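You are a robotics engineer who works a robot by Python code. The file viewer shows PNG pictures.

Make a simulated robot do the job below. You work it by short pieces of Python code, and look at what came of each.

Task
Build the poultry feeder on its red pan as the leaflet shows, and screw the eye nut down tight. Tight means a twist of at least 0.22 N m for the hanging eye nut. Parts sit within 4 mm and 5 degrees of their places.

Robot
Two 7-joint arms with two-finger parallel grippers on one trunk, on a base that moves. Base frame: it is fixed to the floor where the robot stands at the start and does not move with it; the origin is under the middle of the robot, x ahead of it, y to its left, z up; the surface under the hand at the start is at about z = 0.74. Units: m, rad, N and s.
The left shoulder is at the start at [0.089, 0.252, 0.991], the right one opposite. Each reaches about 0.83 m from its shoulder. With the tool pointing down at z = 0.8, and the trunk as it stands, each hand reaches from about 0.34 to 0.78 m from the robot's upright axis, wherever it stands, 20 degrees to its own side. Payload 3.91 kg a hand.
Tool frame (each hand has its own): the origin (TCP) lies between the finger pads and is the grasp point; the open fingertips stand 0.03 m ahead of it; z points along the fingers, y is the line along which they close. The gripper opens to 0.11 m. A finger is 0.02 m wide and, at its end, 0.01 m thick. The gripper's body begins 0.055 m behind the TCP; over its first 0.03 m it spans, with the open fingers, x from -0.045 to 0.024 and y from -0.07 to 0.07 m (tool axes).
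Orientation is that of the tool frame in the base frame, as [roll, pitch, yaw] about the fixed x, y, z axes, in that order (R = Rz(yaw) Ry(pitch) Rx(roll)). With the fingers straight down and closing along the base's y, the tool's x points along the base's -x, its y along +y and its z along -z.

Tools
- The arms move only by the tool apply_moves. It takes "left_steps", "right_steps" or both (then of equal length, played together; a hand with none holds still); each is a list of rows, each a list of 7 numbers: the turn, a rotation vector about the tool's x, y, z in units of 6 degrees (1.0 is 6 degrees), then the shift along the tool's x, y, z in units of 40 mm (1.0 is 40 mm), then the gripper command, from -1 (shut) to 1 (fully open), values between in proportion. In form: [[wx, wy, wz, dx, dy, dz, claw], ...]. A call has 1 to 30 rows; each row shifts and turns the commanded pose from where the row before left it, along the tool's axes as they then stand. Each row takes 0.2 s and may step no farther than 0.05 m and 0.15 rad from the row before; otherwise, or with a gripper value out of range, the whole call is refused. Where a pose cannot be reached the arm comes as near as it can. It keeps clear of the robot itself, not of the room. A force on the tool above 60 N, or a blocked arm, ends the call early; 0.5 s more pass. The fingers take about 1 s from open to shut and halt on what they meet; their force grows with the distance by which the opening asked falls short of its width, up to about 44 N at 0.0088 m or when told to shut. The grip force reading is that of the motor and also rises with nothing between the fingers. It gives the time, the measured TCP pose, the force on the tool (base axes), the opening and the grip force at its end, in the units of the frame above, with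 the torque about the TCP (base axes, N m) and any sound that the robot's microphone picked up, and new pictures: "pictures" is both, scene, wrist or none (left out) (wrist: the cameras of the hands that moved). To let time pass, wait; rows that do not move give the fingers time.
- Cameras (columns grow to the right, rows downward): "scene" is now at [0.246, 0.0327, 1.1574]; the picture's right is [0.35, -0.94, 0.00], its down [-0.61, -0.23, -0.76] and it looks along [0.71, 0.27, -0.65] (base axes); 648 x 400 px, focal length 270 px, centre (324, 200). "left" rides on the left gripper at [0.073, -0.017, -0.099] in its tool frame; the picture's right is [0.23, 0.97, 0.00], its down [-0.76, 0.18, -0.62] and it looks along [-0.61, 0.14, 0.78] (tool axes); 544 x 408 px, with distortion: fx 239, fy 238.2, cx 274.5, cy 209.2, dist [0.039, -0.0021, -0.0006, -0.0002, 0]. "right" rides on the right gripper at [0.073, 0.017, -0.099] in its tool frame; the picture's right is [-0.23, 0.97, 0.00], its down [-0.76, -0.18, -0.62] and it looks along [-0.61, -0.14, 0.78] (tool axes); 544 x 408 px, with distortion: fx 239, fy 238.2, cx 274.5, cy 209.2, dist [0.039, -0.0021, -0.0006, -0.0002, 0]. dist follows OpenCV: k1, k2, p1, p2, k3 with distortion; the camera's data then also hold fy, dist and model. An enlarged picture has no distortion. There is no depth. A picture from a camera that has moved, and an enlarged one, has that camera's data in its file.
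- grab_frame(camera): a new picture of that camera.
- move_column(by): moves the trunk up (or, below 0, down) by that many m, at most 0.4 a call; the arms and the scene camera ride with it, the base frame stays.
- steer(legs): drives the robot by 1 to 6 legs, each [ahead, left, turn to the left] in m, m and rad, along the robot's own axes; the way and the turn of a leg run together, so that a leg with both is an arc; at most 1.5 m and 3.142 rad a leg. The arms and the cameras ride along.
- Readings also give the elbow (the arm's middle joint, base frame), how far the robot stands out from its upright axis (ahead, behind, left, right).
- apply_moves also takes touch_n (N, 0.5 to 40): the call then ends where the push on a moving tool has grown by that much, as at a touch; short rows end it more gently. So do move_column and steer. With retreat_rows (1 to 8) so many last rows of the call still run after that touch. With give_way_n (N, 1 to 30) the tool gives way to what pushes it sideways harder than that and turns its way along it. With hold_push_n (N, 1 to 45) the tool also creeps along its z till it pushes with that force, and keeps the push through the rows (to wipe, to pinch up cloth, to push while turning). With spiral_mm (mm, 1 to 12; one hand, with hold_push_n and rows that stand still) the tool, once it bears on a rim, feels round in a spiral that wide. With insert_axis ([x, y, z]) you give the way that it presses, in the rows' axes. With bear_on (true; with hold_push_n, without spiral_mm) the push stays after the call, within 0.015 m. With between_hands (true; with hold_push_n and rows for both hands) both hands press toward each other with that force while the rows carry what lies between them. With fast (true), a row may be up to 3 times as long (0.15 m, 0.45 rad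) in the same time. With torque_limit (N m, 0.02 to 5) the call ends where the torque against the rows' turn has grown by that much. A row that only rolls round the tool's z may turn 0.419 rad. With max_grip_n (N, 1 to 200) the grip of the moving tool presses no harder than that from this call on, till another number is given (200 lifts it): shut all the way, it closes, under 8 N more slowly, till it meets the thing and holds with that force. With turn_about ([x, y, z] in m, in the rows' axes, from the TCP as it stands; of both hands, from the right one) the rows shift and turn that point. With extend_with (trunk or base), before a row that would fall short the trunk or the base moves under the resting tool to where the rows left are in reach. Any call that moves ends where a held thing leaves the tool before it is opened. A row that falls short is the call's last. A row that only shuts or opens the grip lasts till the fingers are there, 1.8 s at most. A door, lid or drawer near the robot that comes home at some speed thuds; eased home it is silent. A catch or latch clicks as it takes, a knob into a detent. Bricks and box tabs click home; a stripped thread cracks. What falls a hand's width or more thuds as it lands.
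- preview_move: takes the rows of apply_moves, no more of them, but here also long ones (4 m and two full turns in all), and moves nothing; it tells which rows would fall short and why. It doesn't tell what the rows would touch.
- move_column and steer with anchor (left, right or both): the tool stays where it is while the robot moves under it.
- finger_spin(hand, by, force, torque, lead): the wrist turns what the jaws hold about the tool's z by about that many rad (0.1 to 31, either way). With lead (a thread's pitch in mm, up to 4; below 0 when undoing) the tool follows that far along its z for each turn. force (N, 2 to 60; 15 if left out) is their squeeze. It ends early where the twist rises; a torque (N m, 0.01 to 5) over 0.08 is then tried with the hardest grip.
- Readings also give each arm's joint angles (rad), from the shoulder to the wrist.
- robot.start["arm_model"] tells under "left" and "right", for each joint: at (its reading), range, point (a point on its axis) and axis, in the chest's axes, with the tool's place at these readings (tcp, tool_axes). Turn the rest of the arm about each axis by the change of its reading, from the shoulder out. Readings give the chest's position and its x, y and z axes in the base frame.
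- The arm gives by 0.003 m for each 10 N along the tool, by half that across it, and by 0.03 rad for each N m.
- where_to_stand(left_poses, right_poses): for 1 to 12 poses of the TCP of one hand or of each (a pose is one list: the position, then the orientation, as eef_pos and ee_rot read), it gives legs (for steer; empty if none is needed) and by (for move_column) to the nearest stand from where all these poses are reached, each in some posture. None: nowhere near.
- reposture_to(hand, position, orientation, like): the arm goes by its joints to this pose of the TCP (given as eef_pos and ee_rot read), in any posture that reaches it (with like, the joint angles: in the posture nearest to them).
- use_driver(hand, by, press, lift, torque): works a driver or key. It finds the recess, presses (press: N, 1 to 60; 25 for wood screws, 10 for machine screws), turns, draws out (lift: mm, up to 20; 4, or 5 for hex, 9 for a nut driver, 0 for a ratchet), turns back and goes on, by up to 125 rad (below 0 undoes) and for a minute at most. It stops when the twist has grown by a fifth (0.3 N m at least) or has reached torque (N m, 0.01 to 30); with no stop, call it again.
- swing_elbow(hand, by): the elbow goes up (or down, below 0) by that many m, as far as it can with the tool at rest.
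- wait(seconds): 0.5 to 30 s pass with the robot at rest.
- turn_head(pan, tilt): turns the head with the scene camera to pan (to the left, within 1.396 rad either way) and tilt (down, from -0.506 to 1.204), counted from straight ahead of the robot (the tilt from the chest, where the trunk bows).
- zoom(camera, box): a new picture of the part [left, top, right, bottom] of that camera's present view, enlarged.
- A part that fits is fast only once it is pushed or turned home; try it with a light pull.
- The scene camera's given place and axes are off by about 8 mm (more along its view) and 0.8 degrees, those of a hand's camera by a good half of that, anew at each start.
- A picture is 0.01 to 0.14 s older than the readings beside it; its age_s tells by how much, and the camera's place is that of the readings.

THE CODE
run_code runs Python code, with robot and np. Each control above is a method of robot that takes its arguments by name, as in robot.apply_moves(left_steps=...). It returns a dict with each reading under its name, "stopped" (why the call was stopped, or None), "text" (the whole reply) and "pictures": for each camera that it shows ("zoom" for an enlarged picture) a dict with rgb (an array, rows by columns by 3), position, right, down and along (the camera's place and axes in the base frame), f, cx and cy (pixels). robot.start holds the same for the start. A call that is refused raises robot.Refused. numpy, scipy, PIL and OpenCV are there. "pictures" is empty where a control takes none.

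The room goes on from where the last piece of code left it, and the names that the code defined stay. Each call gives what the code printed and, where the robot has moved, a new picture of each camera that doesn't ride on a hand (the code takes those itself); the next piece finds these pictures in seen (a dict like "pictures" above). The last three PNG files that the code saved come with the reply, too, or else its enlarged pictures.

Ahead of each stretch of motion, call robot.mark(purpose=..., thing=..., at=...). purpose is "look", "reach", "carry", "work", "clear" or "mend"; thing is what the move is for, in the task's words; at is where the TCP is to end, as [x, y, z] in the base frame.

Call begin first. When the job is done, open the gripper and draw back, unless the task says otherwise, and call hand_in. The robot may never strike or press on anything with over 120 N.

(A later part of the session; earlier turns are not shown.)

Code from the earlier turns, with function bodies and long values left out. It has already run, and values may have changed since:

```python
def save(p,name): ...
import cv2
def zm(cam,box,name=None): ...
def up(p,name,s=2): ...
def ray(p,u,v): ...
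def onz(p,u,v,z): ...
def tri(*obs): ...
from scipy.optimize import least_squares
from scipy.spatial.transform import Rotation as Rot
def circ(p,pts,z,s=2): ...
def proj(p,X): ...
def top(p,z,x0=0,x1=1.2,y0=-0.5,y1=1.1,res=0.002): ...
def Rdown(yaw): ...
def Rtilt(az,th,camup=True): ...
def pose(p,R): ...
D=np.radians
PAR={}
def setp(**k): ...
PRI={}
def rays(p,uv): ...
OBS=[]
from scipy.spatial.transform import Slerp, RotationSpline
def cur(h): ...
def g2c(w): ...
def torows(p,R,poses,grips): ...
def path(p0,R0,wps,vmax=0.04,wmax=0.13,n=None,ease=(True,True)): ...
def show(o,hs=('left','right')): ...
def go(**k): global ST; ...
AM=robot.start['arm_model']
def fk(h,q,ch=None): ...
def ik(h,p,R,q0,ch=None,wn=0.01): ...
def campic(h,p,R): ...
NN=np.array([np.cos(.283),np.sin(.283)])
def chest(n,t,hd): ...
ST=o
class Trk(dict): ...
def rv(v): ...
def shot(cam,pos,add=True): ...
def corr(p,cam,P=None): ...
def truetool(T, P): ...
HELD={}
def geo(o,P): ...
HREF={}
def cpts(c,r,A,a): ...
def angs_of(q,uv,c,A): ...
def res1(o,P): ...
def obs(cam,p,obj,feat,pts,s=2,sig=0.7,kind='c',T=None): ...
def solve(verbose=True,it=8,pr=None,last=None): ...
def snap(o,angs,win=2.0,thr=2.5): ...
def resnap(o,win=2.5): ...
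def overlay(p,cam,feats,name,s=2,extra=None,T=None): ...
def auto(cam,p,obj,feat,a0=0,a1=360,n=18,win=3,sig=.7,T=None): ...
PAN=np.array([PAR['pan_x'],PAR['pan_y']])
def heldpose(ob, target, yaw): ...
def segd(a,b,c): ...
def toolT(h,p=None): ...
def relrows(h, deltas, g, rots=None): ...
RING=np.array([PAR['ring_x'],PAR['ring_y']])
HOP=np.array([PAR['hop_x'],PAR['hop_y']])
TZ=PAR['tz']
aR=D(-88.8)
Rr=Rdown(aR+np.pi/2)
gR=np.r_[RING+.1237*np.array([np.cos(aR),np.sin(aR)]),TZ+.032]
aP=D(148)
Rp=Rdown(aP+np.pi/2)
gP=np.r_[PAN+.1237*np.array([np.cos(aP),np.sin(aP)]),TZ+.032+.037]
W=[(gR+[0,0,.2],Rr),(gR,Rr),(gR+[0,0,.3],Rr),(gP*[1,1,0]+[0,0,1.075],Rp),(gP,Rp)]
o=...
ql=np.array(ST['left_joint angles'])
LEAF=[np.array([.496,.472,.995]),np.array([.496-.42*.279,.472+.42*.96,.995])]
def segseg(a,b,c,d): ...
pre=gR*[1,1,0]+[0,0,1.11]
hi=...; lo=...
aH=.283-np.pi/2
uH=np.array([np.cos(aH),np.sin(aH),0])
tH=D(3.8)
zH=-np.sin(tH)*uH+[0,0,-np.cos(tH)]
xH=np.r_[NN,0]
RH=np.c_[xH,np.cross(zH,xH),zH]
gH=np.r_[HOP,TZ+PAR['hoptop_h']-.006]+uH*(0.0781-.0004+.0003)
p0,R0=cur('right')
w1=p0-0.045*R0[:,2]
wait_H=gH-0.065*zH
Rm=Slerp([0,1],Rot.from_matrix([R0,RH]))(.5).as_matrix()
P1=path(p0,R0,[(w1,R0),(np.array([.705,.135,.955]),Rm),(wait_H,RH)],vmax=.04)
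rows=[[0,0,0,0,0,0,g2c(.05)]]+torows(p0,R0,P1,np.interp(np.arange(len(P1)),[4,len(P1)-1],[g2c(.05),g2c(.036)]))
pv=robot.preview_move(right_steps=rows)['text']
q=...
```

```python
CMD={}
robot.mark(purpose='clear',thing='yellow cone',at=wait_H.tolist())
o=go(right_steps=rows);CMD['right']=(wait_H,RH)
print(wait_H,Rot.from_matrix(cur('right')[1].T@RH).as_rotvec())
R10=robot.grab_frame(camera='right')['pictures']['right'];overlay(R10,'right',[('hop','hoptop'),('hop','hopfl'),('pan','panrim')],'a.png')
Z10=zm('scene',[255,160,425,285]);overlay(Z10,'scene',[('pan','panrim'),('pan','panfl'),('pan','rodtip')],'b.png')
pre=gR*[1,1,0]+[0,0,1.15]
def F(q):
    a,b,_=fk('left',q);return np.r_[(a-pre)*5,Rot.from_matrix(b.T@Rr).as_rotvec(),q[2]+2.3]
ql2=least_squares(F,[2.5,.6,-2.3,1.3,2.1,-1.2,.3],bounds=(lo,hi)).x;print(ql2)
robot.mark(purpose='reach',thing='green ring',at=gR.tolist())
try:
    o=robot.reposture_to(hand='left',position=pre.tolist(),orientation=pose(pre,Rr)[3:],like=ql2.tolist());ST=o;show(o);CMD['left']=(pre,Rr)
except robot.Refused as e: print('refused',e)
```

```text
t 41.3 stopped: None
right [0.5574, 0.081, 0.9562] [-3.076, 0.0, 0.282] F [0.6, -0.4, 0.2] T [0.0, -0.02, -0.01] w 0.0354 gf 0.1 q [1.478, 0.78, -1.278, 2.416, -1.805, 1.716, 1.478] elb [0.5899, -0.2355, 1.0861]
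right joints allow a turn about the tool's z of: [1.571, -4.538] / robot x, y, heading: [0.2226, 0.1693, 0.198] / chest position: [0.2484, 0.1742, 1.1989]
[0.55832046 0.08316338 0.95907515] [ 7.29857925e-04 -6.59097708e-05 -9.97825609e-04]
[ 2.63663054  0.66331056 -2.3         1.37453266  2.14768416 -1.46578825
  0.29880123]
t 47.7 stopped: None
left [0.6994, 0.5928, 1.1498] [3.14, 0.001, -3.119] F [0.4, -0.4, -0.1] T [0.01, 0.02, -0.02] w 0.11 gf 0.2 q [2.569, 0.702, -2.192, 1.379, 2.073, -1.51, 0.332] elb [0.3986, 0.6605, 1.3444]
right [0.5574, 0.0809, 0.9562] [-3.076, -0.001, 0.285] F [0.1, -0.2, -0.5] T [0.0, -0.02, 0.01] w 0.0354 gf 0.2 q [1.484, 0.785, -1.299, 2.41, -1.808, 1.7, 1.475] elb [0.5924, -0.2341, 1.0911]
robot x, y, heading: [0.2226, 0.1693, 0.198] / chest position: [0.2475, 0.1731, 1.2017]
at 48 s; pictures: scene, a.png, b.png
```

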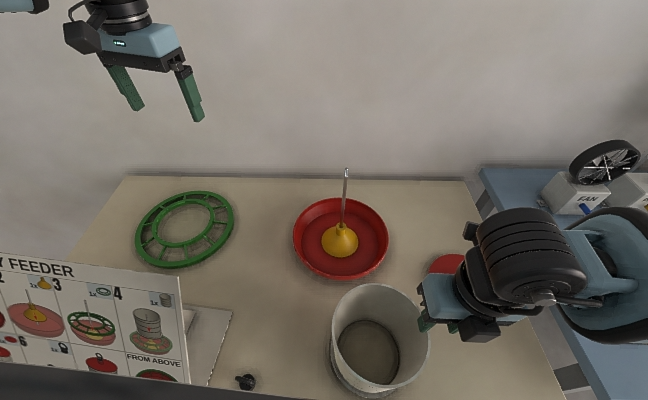

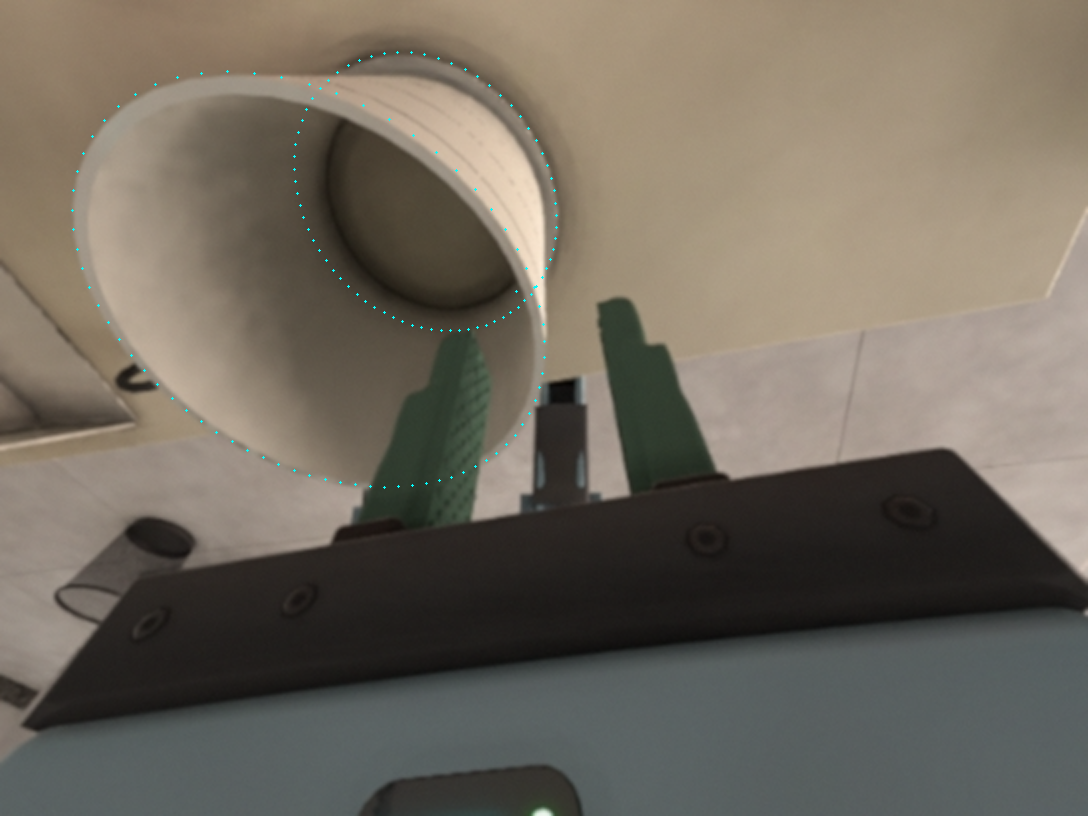

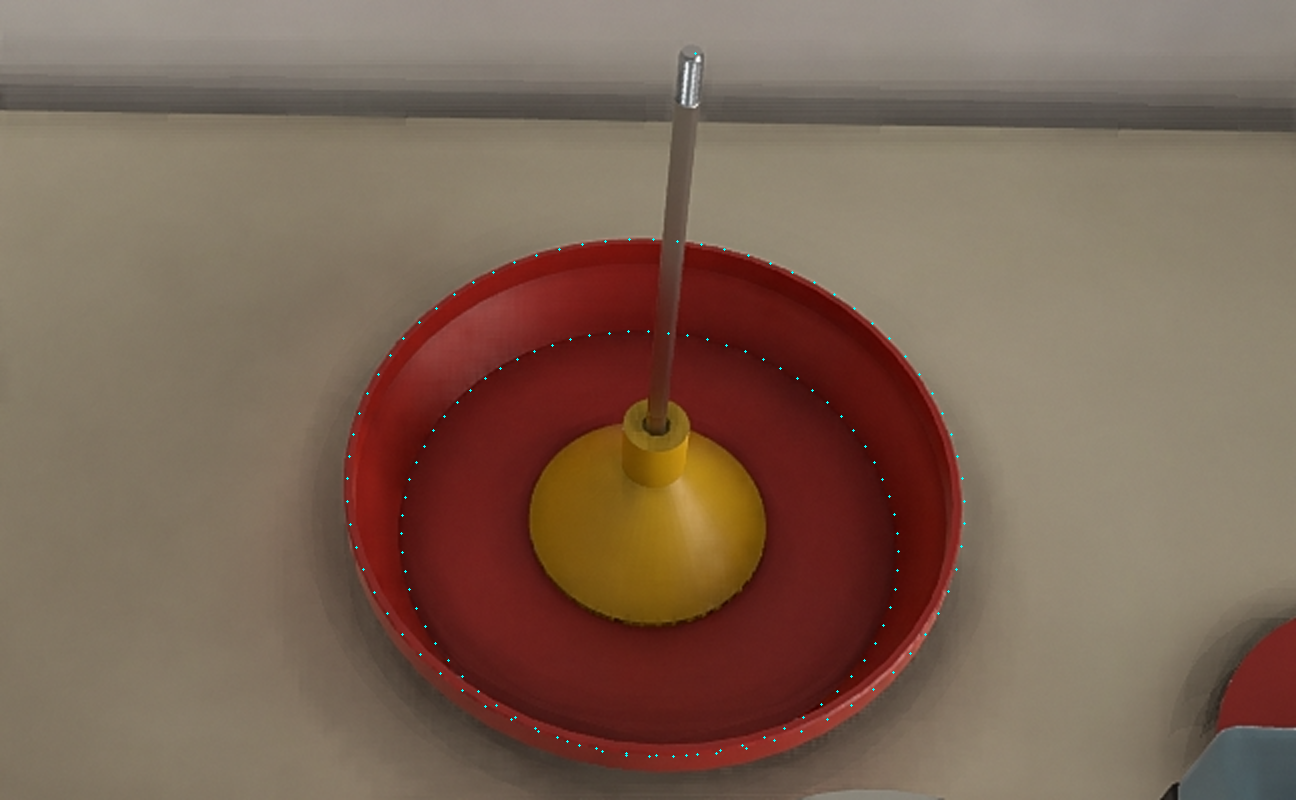

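```python
L11=robot.grab_frame(camera='left')['pictures']['left']
def zbox(h,X,half):
    p=robot.grab_frame(camera=h)['pictures'][h];u=proj(corr(p,h),X)[0][0];H_,W_=p['rgb'].shape[:2];hy=half*H_/W_
    cx=np.clip(u[0],half,W_-half);cy=np.clip(u[1],hy,H_-hy)
    return zm(h,[cx-half,cy-hy,cx+half,cy+hy])
Z11=dict(ring=zbox('left',[*RING,.75],90))
auto('left',Z11['ring'],'ring','ringtop',-60,120,win=6,sig=1)
auto('right',R10,'hop','hoptop',-20,200,win=2,sig=.5)
p0,R0=cur('left')
P1=path(p0,R0,[(gR+[0,0,.035],Rr)],vmax=.042)
rows=torows(p0,R0,P1,np.interp(np.arange(len(P1)),[0,7],[1,g2c(.034)]))
pv=robot.preview_move(left_steps=rows)['text'];print(len(rows),pv);assert 'every row' in pv
o=go(left_steps=rows);print(gR,Rot.from_matrix(cur('left')[1].T@Rr).as_rotvec())
L12=robot.grab_frame(camera='left')['pictures']['left'];T12=toolT('left',L12)
p,R=cur('left');w=ST['left_grip_width']/2
overlay(L12,'left',[('ring','ringtop'),('ring','ringfi'),('ring','ringio')],'a.png',extra=p+np.array([[x,y,.03] for x in(-.01,.01) for y in(-w,w)])@R.T)
overlay(Z11['ring'],'left',[('ring','ringtop'),('ring','ringfi')],'b.png')
Z12s=zm('scene',[150,150,300,270]);overlay(Z12s,'scene',[('ring','ringtop')],'c.png',extra=p+np.array([[x,y,.03] for x in(-.01,.01) for y in(-w,w)])@R.T)
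```

```text
11 every row is in reach
t 50.3 stopped: None
left [0.7029, 0.5926, 0.8072] [3.141, -0.003, -3.121] F [0.3, 0.3, 0.0] T [0.01, -0.01, 0.03] w 0.0344 gf 0.1 q [1.887, 0.665, -2.142, 1.283, 1.723, -0.991, 0.405] elb [0.4533, 0.663, 1.1641]
left joints allow a turn about the tool's z of: [3.316, -2.618] / robot x, y, heading: [0.2226, 0.1693, 0.198] / chest position: [0.2497, 0.1734, 1.1984]
[0.70086538 0.59244313 0.77125042] [ 0.00059318 -0.0029999  -0.00035219]
at 50 s; pictures: scene, a.png, b.png, c.png
```

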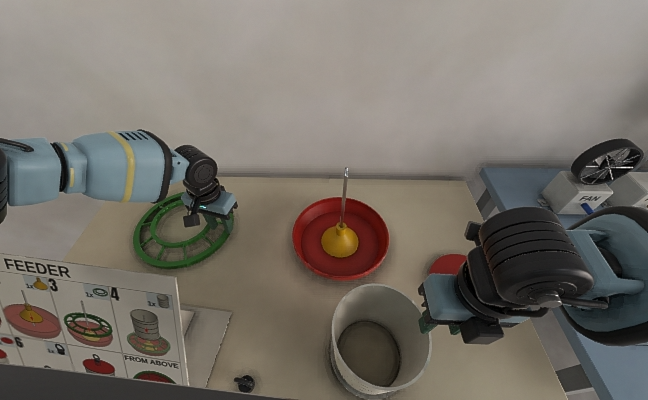

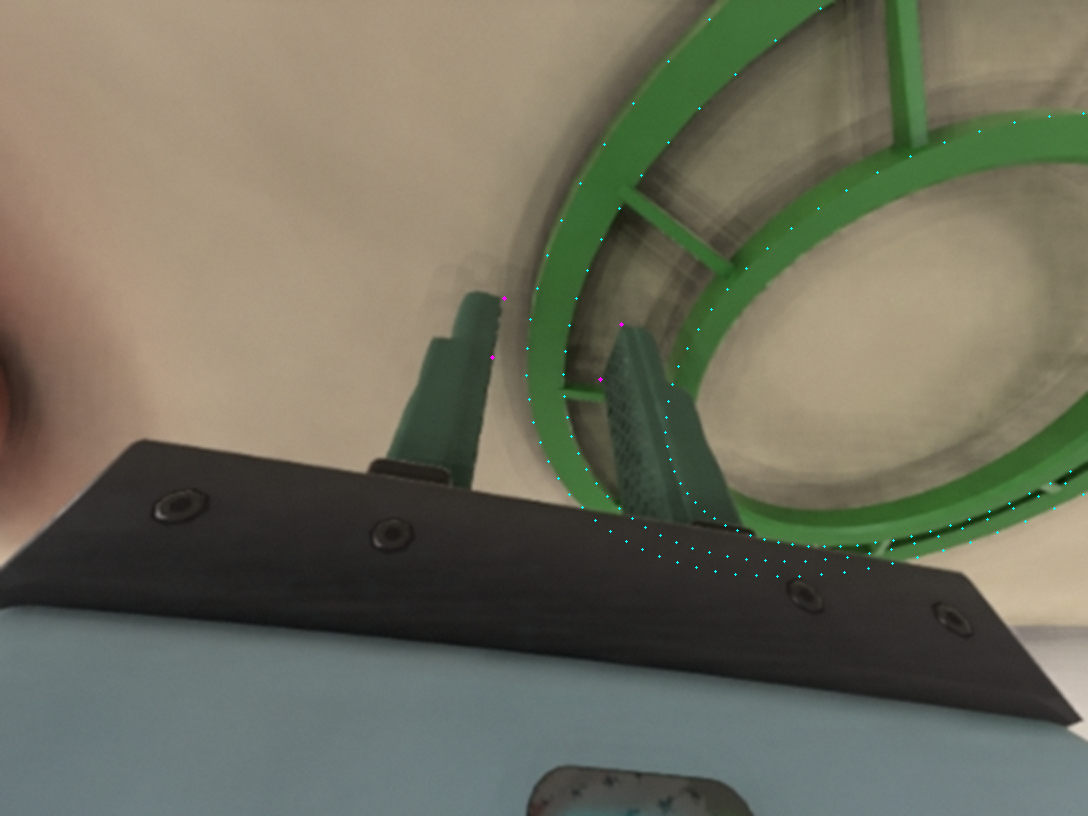

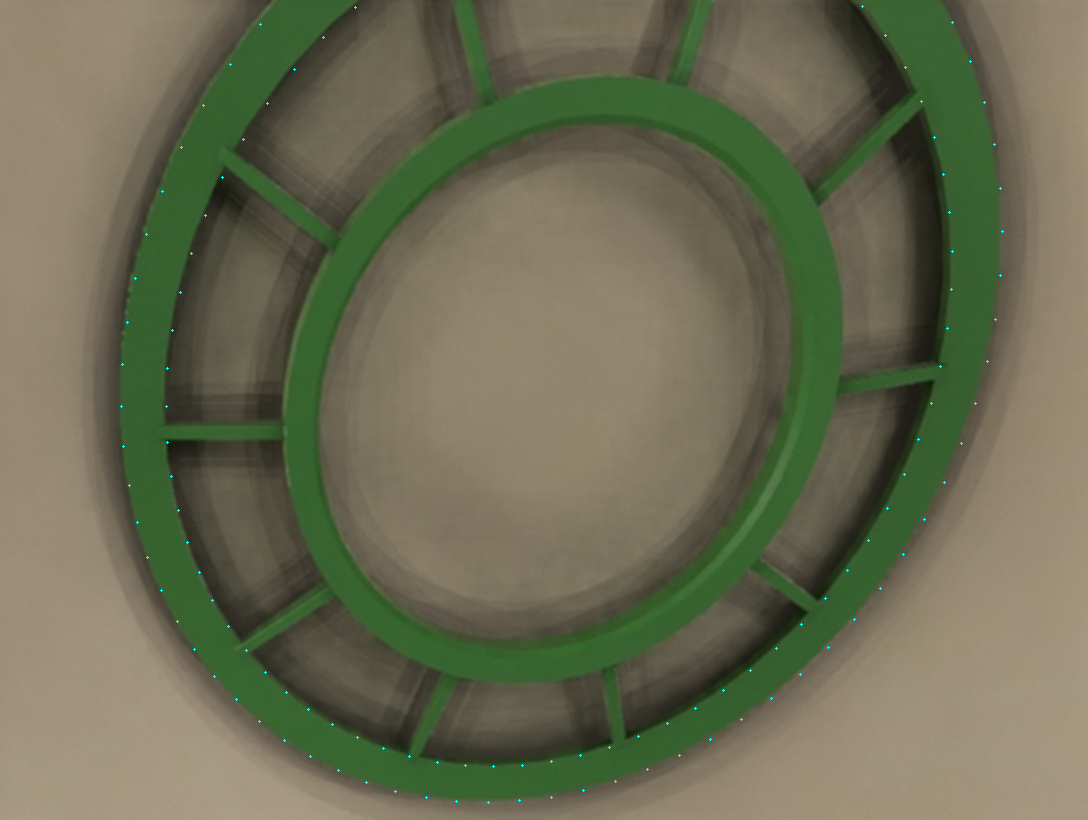

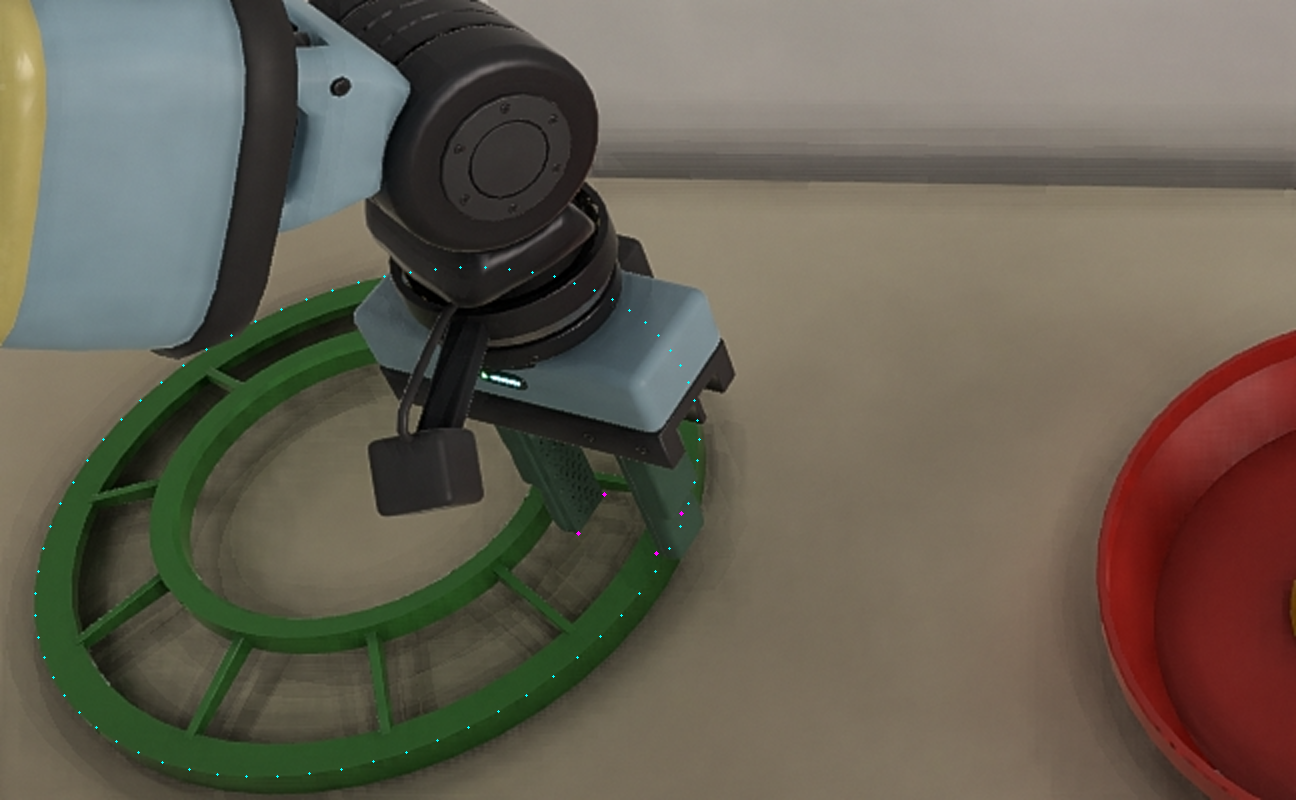

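```python
Z12=zm('left',[250,0,544,290])
auto('left',Z12,'ring','ringfi',-140,-60,win=3,sig=1);auto('left',Z12,'ring','ringtop',-85,-55,n=6,win=3,sig=1);auto('left',Z12,'ring','ringtop',0,50,n=6,win=3,sig=1)
auto('scene',Z12s,'ring','ringtop',60,130,n=8,win=2)
sd=solve(pr=('left','ring_','tz','hop_'),last=6)
RING=np.array([PAR['ring_x'],PAR['ring_y']]);TZ=PAR['tz']
gR=np.r_[RING+.1237*np.array([np.cos(aR),np.sin(aR)]),TZ+.032]
pt,Rt=truetool(T12,PAR);print(gR,pt)
d=gR-pt
dl=[d*[min(1,f*2.5),min(1,f*2.5),f] for f in(.12,.3,.5,.68,.82,.93,1)]
robot.mark(purpose='reach',thing='green ring',at=gR.tolist())
o=go(left_steps=relrows('left',dl,g2c(.034)),touch_n=4)
assert o['stopped'] is None
o=go(left_steps=[[0,0,0,0,0,0,-1]],max_grip_n=200)
L13=robot.grab_frame(camera='left')['pictures']['left'];T13=toolT('left',L13);Z13=zm('left',[250,0,544,290])
overlay(L13,'left',[('ring','ringtop'),('ring','ringfi'),('ring','ringio')],'a.png')
overlay(zm('scene',[125,170,275,280]),'scene',[('ring','ringtop')],'b.png')
```

```text
no snap ringtop
left0 -0.0010(1.3); left1 -0.0043(1.2); left2 0.0206(1.1); left3 -0.0011(2.6); left4 0.0114(2.7); left5 -0.0111(2.7); tz 0.7208(1.2); hop_x 0.5457(0.6); hop_y 0.1636(0.6); ring_x 0.7025(1.0); ring_y 0.7202(1.2)
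s/hopib 0.8 | l/ringtop 2.1 | r/hoptop 31.7 | l/ringfi 0.3 | l/ringtop 0.3 | s/ringtop 0.1
[0.70509814 0.5965748  0.75277518] [0.70305816 0.59269219 0.8071203 ]
t 52.6 stopped: stopped in row 5 (left hand): the force on the tool changed by as much as was asked; the commanded pose now lies on the row's line, as far along as the tool got
left [0.7033, 0.594, 0.7699] [3.141, -0.005, -3.121] F [-0.8, 0.1, -0.1] T [0.0, 0.01, 0.01] w 0.0344 gf 0.1 q [1.792, 0.63, -2.117, 1.187, 1.714, -0.953, 0.365] elb [0.4608, 0.6506, 1.1358]
left joints allow a turn about the tool's z of: [3.316, -2.618] / robot x, y, heading: [0.2226, 0.1693, 0.198] / chest position: [0.2492, 0.1733, 1.1986] / stopped in row 5 (left hand): the force on the tool changed by as much as was asked; the commanded pose now lies on the row's line, as far along as the tool got
Traceback (most recent call last):
  File "code39", line 13, in <module>
    assert o['stopped'] is None
           ^^^^^^^^^^^^^^^^^^^^
AssertionError
at 53 s; pictures: scene, 129_zoom.png
```

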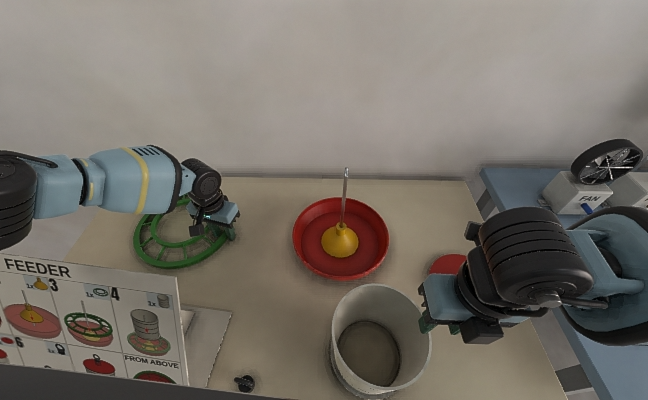

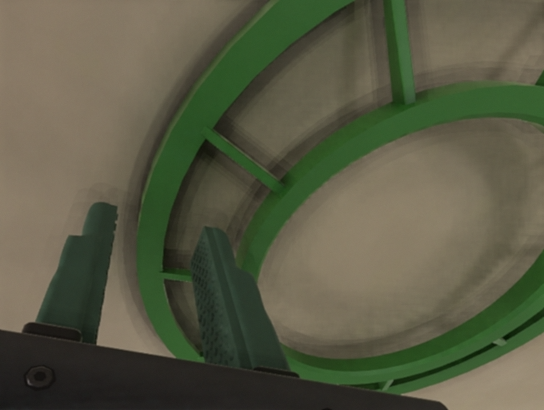

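```python
K=np.array([[239,0,274.5],[0,238.2,209.2],[0,0,1]]);print(cv2.undistortPoints(np.zeros((1,5,2)),K,np.zeros(5)).shape)
def rays(p,uv):
    uv=np.asarray(uv,float)
    if p.get('dist') is not None:
        K=np.array([[p['f'],0,p['cx']],[0,p['fy'],p['cy']],[0,0,1]])
        xy=cv2.undistortPoints(uv.reshape(-1,1,2).copy(),K,np.array(p['dist'])).reshape(-1,2)
    else: xy=(uv-[p['cx'],p['cy']])/p['f']
    return xy[:,:1]*p['right']+xy[:,1:]*p['down']+p['along']
PRI['tz']=(.7397,.0008)
sd=solve(pr=('left','right','scene','ring','tz','hop_','pan_','lid_','nut_'),last=6,it=15)
RING=np.array([PAR['ring_x'],PAR['ring_y']]);TZ=PAR['tz']
gR=np.r_[RING+.1237*np.array([np.cos(aR),np.sin(aR)]),TZ+.032];print(gR,cur('left')[0])
L13=robot.grab_frame(camera='left')['pictures']['left'];p,R=cur('left');w=ST['left_grip_width']/2
overlay(L13,'left',[('ring','ringtop'),('ring','ringfi'),('ring','ringio')],'a.png',extra=p+np.array([[x,y,.03] for x in(-.01,.01) for y in(-w,w)])@R.T)
overlay(Z11['ring'],'left',[('ring','ringtop'),('ring','ringfi')],'b.png')
```

```text
(5, 1, 2)
scene0 -0.0075(0.6); scene1 -0.0044(0.5); scene2 -0.0079(0.8); scene3 0.0036(0.8); scene4 0.0071(1.2); scene5 -0.0057(1.3); left0 -0.0026(1.1); left1 0.0021(1.2); left2 0.0033(1.0); left3 -0.0027(2.6); left4 0.0067(2.7); left5 -0.0057(2.6); right0 0.0009(0.3); right1 0.0019(0.5); right2 0.0011(0.7); right3 0.0015(1.2); right4 0.0081(1.3); right5 0.0063(1.9); tz 0.7396(0.6); hop_x 0.5350(0.6); hop_y 0.1622(0.6); lid_x 0.7459(0.7); lid_y -0.0321(0.7); pan_x 0.7774(0.6); pan_y 0.2866(0.7); ring_x 0.6982(1.0); ring_y 0.7160(1.0); ringbot_r 0.1306(0.3); ringtop_h 0.0139(0.2); ringtop_r 0.1306(0.2); ringfi_h 0.0139(0.2); ringfi_r 0.1169(0.2); ringio_h 0.0310(0.3); ringio_r 0.0811(0.2); ringii_h 0.0291(0.3); ringii_r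 0.0707(0.2); nut_x 0.4131(0.7); nut_y 0.3742(0.7)
s/hopib 0.9 | l/ringtop 2.0 | r/hoptop 1.0 | l/ringfi 0.3 | l/ringtop 0.1 | s/ringtop 0.1
[0.7008034  0.59235936 0.771618  ] [0.7033 0.594  0.7699]
at 53 s; pictures: a.png, b.png
```

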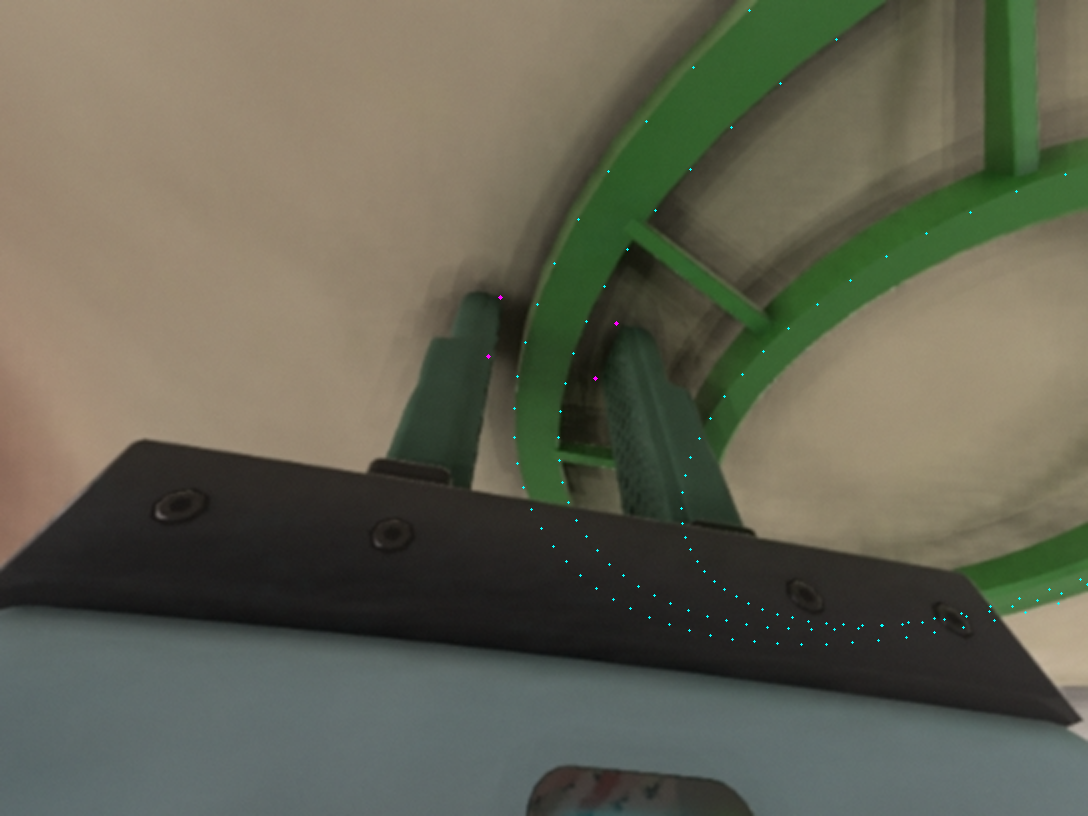

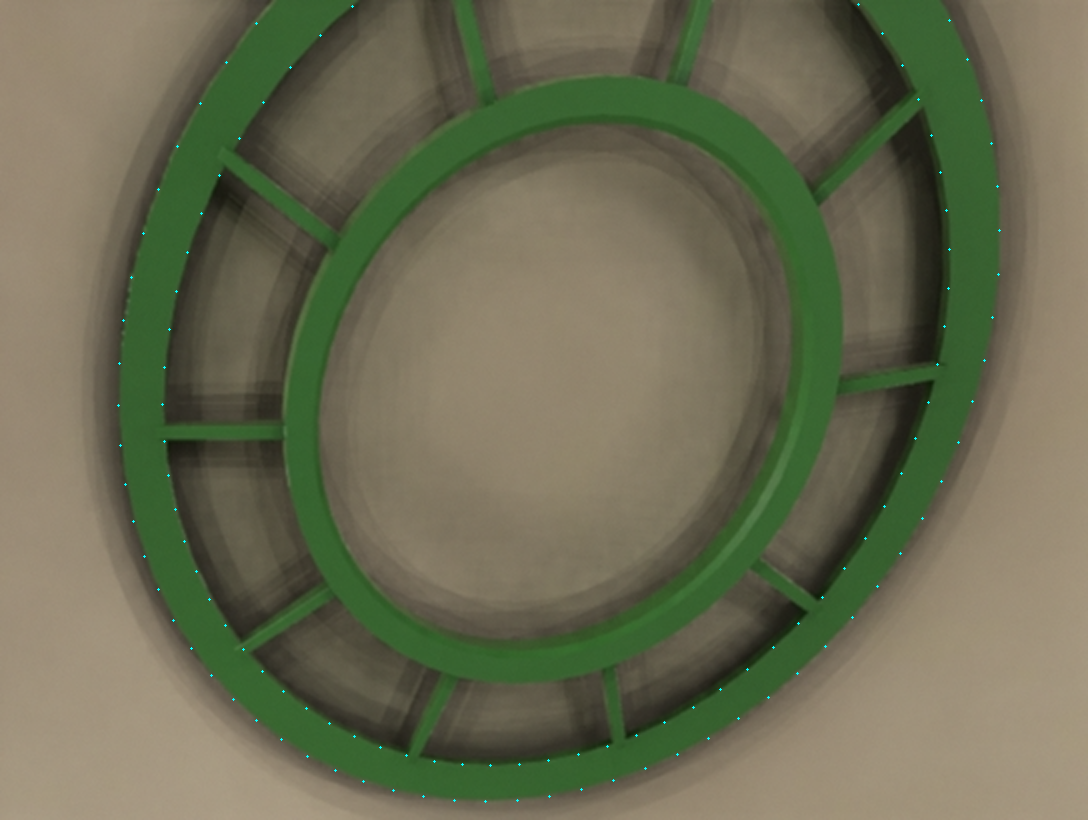

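```python
robot.mark(purpose='reach',thing='green ring',at=gR.tolist())
rows=relrows('left',[[-.0018,-.0013,.001]],g2c(.026))+[[0,0,0,0,0,0,-1]]
o=go(left_steps=rows,max_grip_n=200)
L14=robot.grab_frame(camera='left')['pictures']['left'];T14=toolT('left',L14);Z14=zm('left',[250,0,544,290])
overlay(L14,'left',[('ring','ringtop'),('ring','ringfi'),('ring','ringio')],'a.png')
overlay(zm('scene',[125,170,275,280]),'scene',[('ring','ringtop')],'b.png')
```

```text
t 53.3 stopped: None
left [0.703, 0.5934, 0.7706] [-3.14, -0.006, -3.121] F [0.5, -0.5, 0.4] T [-0.11, 0.05, 0.0] w 0.0131 gf 43.4 q [1.794, 0.632, -2.117, 1.196, 1.71, -0.951, 0.372] elb [0.4608, 0.6506, 1.1358]
left joints allow a turn about the tool's z of: [3.316, -2.618] / robot x, y, heading: [0.2226, 0.1693, 0.198] / chest position: [0.2495, 0.1735, 1.1987]
at 53 s; pictures: scene, a.png, b.png
```

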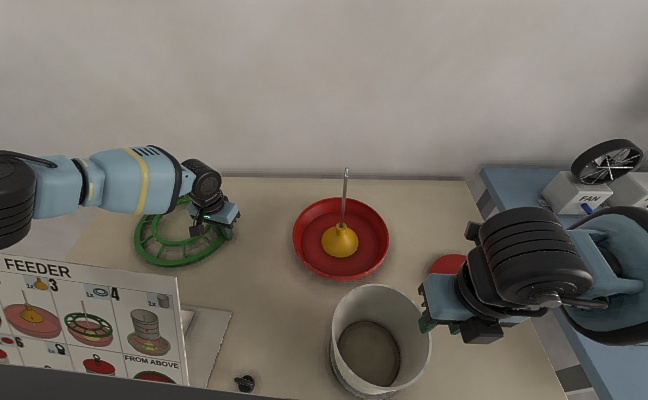

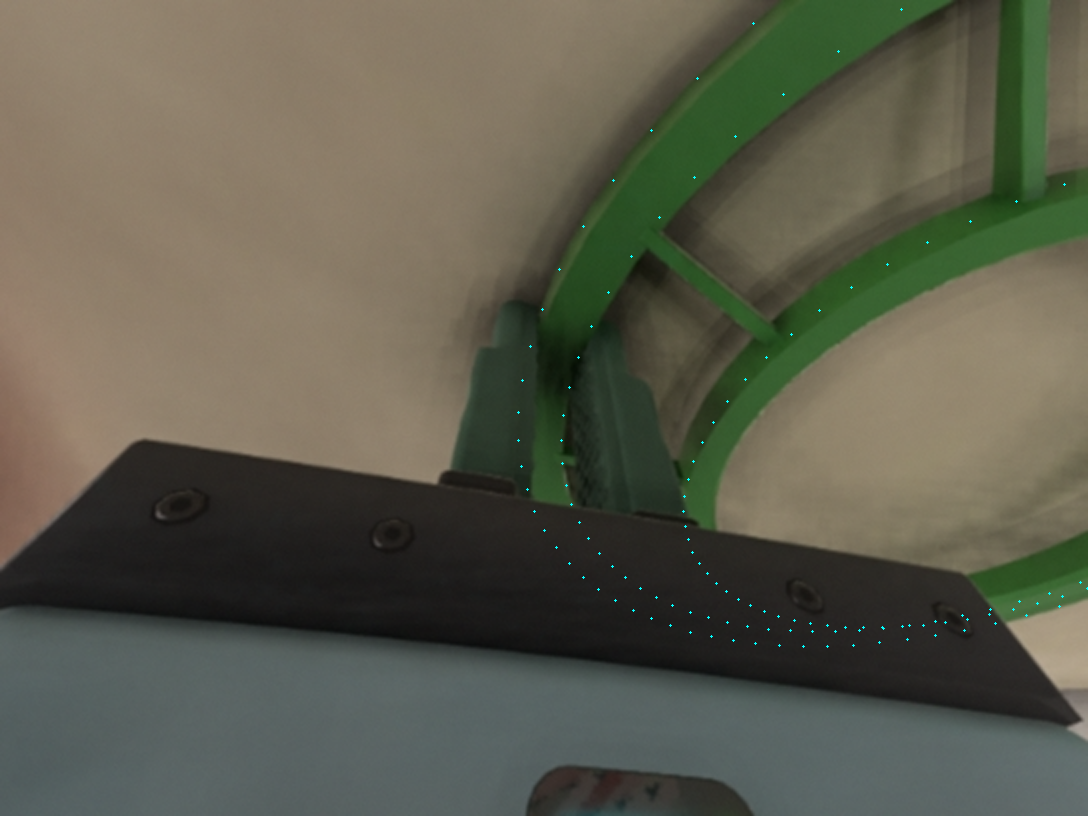

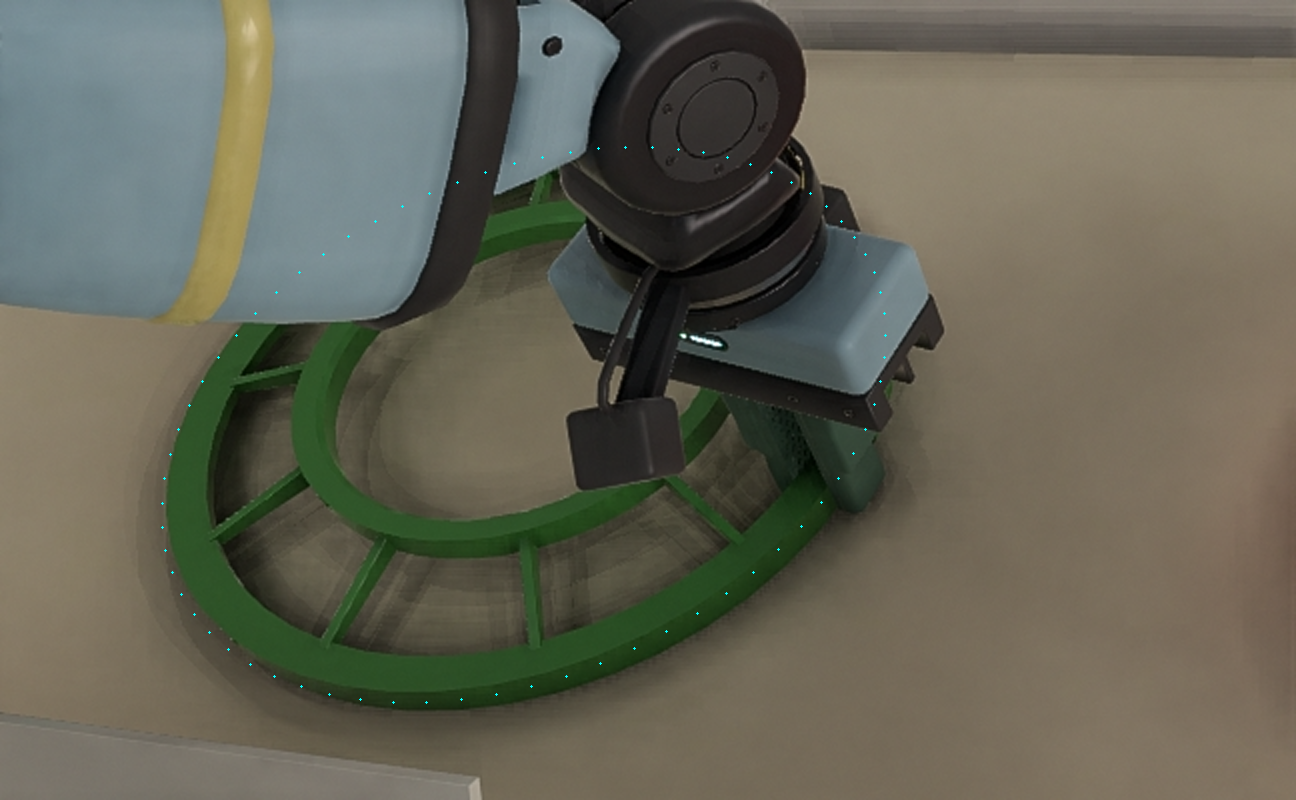

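```python
p0,R0=cur('left')
HELD['hr']=R0.T@np.eye(3);HREF['hr']='ringbot'
off=R0.T@(np.r_[RING+[.001,.001],TZ]-p0);setp(hr_x=off[0],hr_y=off[1],hr_z=off[2],hr_a=0,hr_b=0);print(off)
def heldpath(h,off,wps,**k):
    p0,R0=cur(h);P=path(p0+R0@off,R0,wps,**k)
    return [(c-R@off,R) for c,R in P]
Rz=lambda a:rv([0,0,a])
c0=p0+R0@off
P1=heldpath('left',off,[(c0+[0,0,.05],R0),(np.array([.705,.67,.93]),Rz(D(-15))@R0),(np.array([.74,.49,1.045]),Rz(D(-70))@R0)],vmax=.035,wmax=.11)
rows=torows(p0,R0,P1,[-1]*len(P1));pv=robot.preview_move(left_steps=rows)['text'];print(len(rows),pv,np.abs(np.linalg.norm(np.array(rows)[:,3:6],axis=1)).max());assert 'every row' in pv
robot.mark(purpose='carry',thing='green ring',at=gP.tolist())
o=go(left_steps=rows)
L15=robot.grab_frame(camera='left')['pictures']['left'];T15=toolT('left',L15);Z15=zm('left',[250,0,544,290])
Z15s=zbox('scene',[.74,.49,1.05],115)
overlay(Z15,'left',[('hr','ringtop'),('hr','ringfi')],'a.png',T=T15);overlay(Z15s,'scene',[('hr','ringtop'),('hr','ringbot')],'b.png',T=T15);overlay(L15,'left',[('pan','panrim'),('pan','rodtip')],'c.png')
```

```text
[0.00105473 0.1237332  0.03079186]
17 every row is in reach 0.8476677660806289
t 57.1 stopped: None
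left [0.6227, 0.4429, 1.0759] [3.141, -0.008, 1.939] F [-0.3, -0.4, -0.9] T [-0.05, 0.12, -0.02] w 0.0131 gf 44.4 q [2.379, 0.735, -1.895, 1.943, 1.866, -1.449, -0.267] elb [0.418, 0.6707, 1.2908]
left joints allow a turn about the tool's z of: [2.793, -3.491] / robot x, y, heading: [0.2226, 0.1693, 0.198] / chest position: [0.2497, 0.1733, 1.1983]
at 57 s; pictures: scene, a.png, b.png, c.png
```

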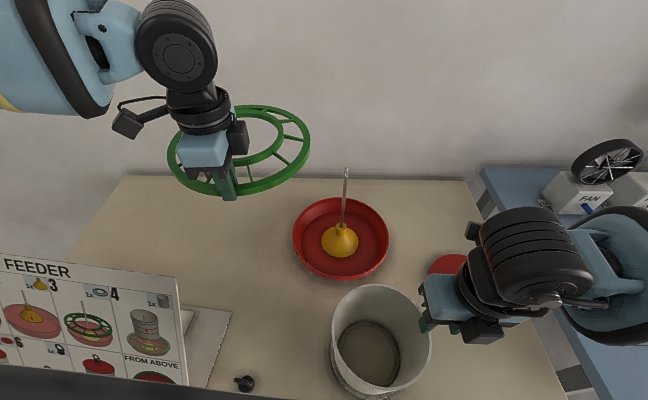

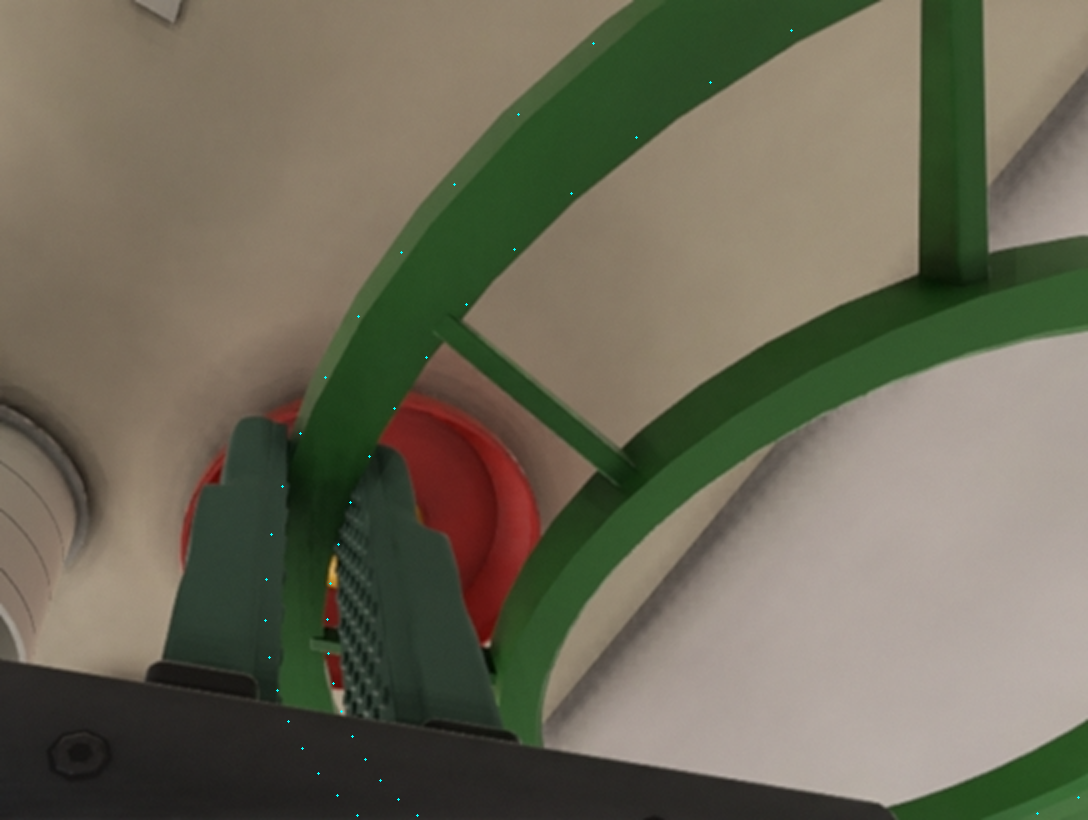

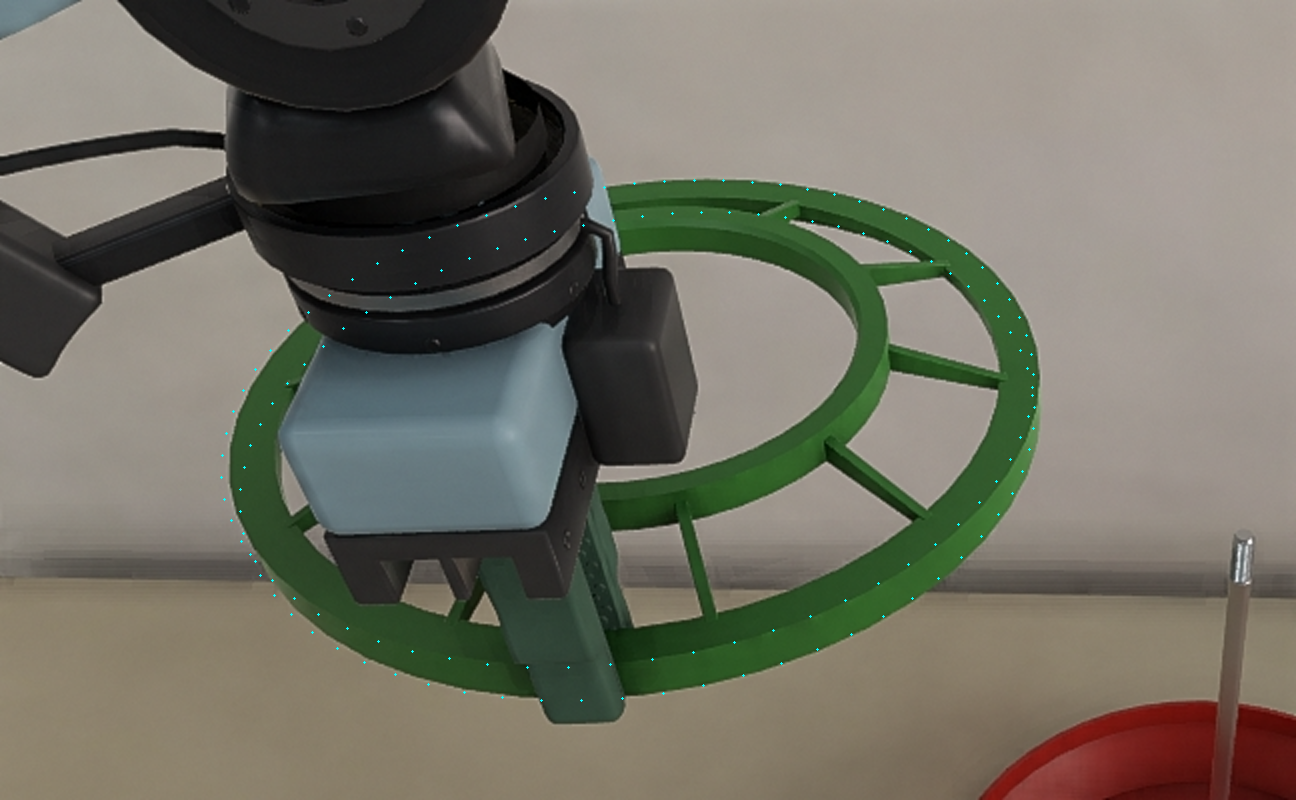

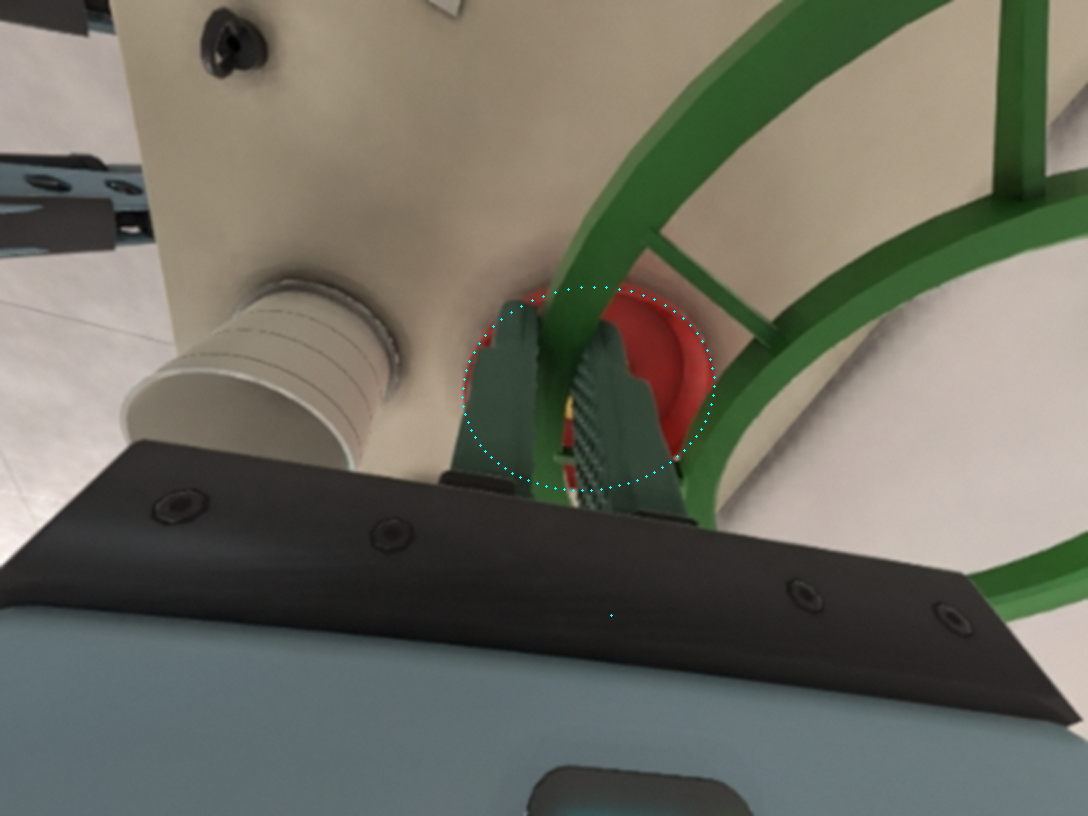

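```python
n0=len(OBS)
obs('scene',Z15s,'hr','ringtop',[(230,465),(255,372),(640,182),(720,179),(860,204),(980,272),(1039,380),(1000,490),(900,575),(760,640),(650,660),(480,659),(350,618),(270,555)],T=T15)
obs('scene',Z15s,'hr','ringbot',[(340,645),(480,690),(660,691),(800,657),(930,587),(1010,503)],T=T15)
obs('left',Z15,'hr','ringfi',[(870,3),(780,52),(680,118),(575,202),(490,287),(420,376),(385,432)],T=T15,sig=1.5)
obs('left',Z15,'hr','ringtop',[(640,18),(520,120),(440,211),(370,310),(320,405)],T=T15,sig=1.5)
setp(pan2_x=PAR['pan_x'],pan2_y=PAR['pan_y']+.001)
solve(False)
for o in OBS[n0:]: resnap(o,2)
# give the scene shots something that has not moved
Zh=zm('scene',[290,282,480,400]);auto('scene',Zh,'hop','hoptop',0,200,win=3)
Zp=zm('scene',[255,160,425,285]);auto('scene',Zp,'pan2','panrim',-80,110,win=3)
Zt=zm('scene',[292,150,400,217]);up(Zt,'a.png')
Zpl=zm('left',[215,125,375,255]);auto('left',Zpl,'pan2','panrim',-20,130,win=5,sig=1)
Zhl=zm('left',[50,120,220,245]);auto('left',Zhl,'hop','hoptop',20,150,win=5,sig=1)
sd=solve(pr=('hr','pan2','pan_','left'),last=8)
overlay(Zp,'scene',[('pan2','panrim'),('pan2','rodtip')],'b.png');overlay(Z15s,'scene',[('hr','ringtop'),('hr','ringbot')],'c.png',T=T15)
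c,r,A=geo(dict(obj='hr',feat='ringbot',T=T15),PAR);print(c,A[:,2])
```

```text
left0 -0.0024(0.9); left1 0.0018(0.9); left2 0.0033(0.8); left3 -0.0034(2.1); left4 0.0072(2.3); left5 -0.0059(2.2); pan_x 0.7774(0.5); pan_y 0.2867(0.6); hr_x -0.0011(0.9); hr_y 0.1241(0.9); hr_z 0.0308(1.0); hr_a -0.0007(2.8); hr_b 0.0014(3.5); pan2_x 0.7781(0.9); pan2_y 0.2877(0.7)
s/ringtop 0.1 | s/ringbot 0.1 | l/ringfi 0.3 | l/ringtop 0.3 | s/hoptop 0.4 | s/panrim 0.2 | l/panrim 1.9 | l/hoptop 1.9
[0.73910753 0.48696241 1.04531353] [-0.00152347 -0.00372702  0.99999189]
at 57 s; pictures: a.png, b.png, c.png
```

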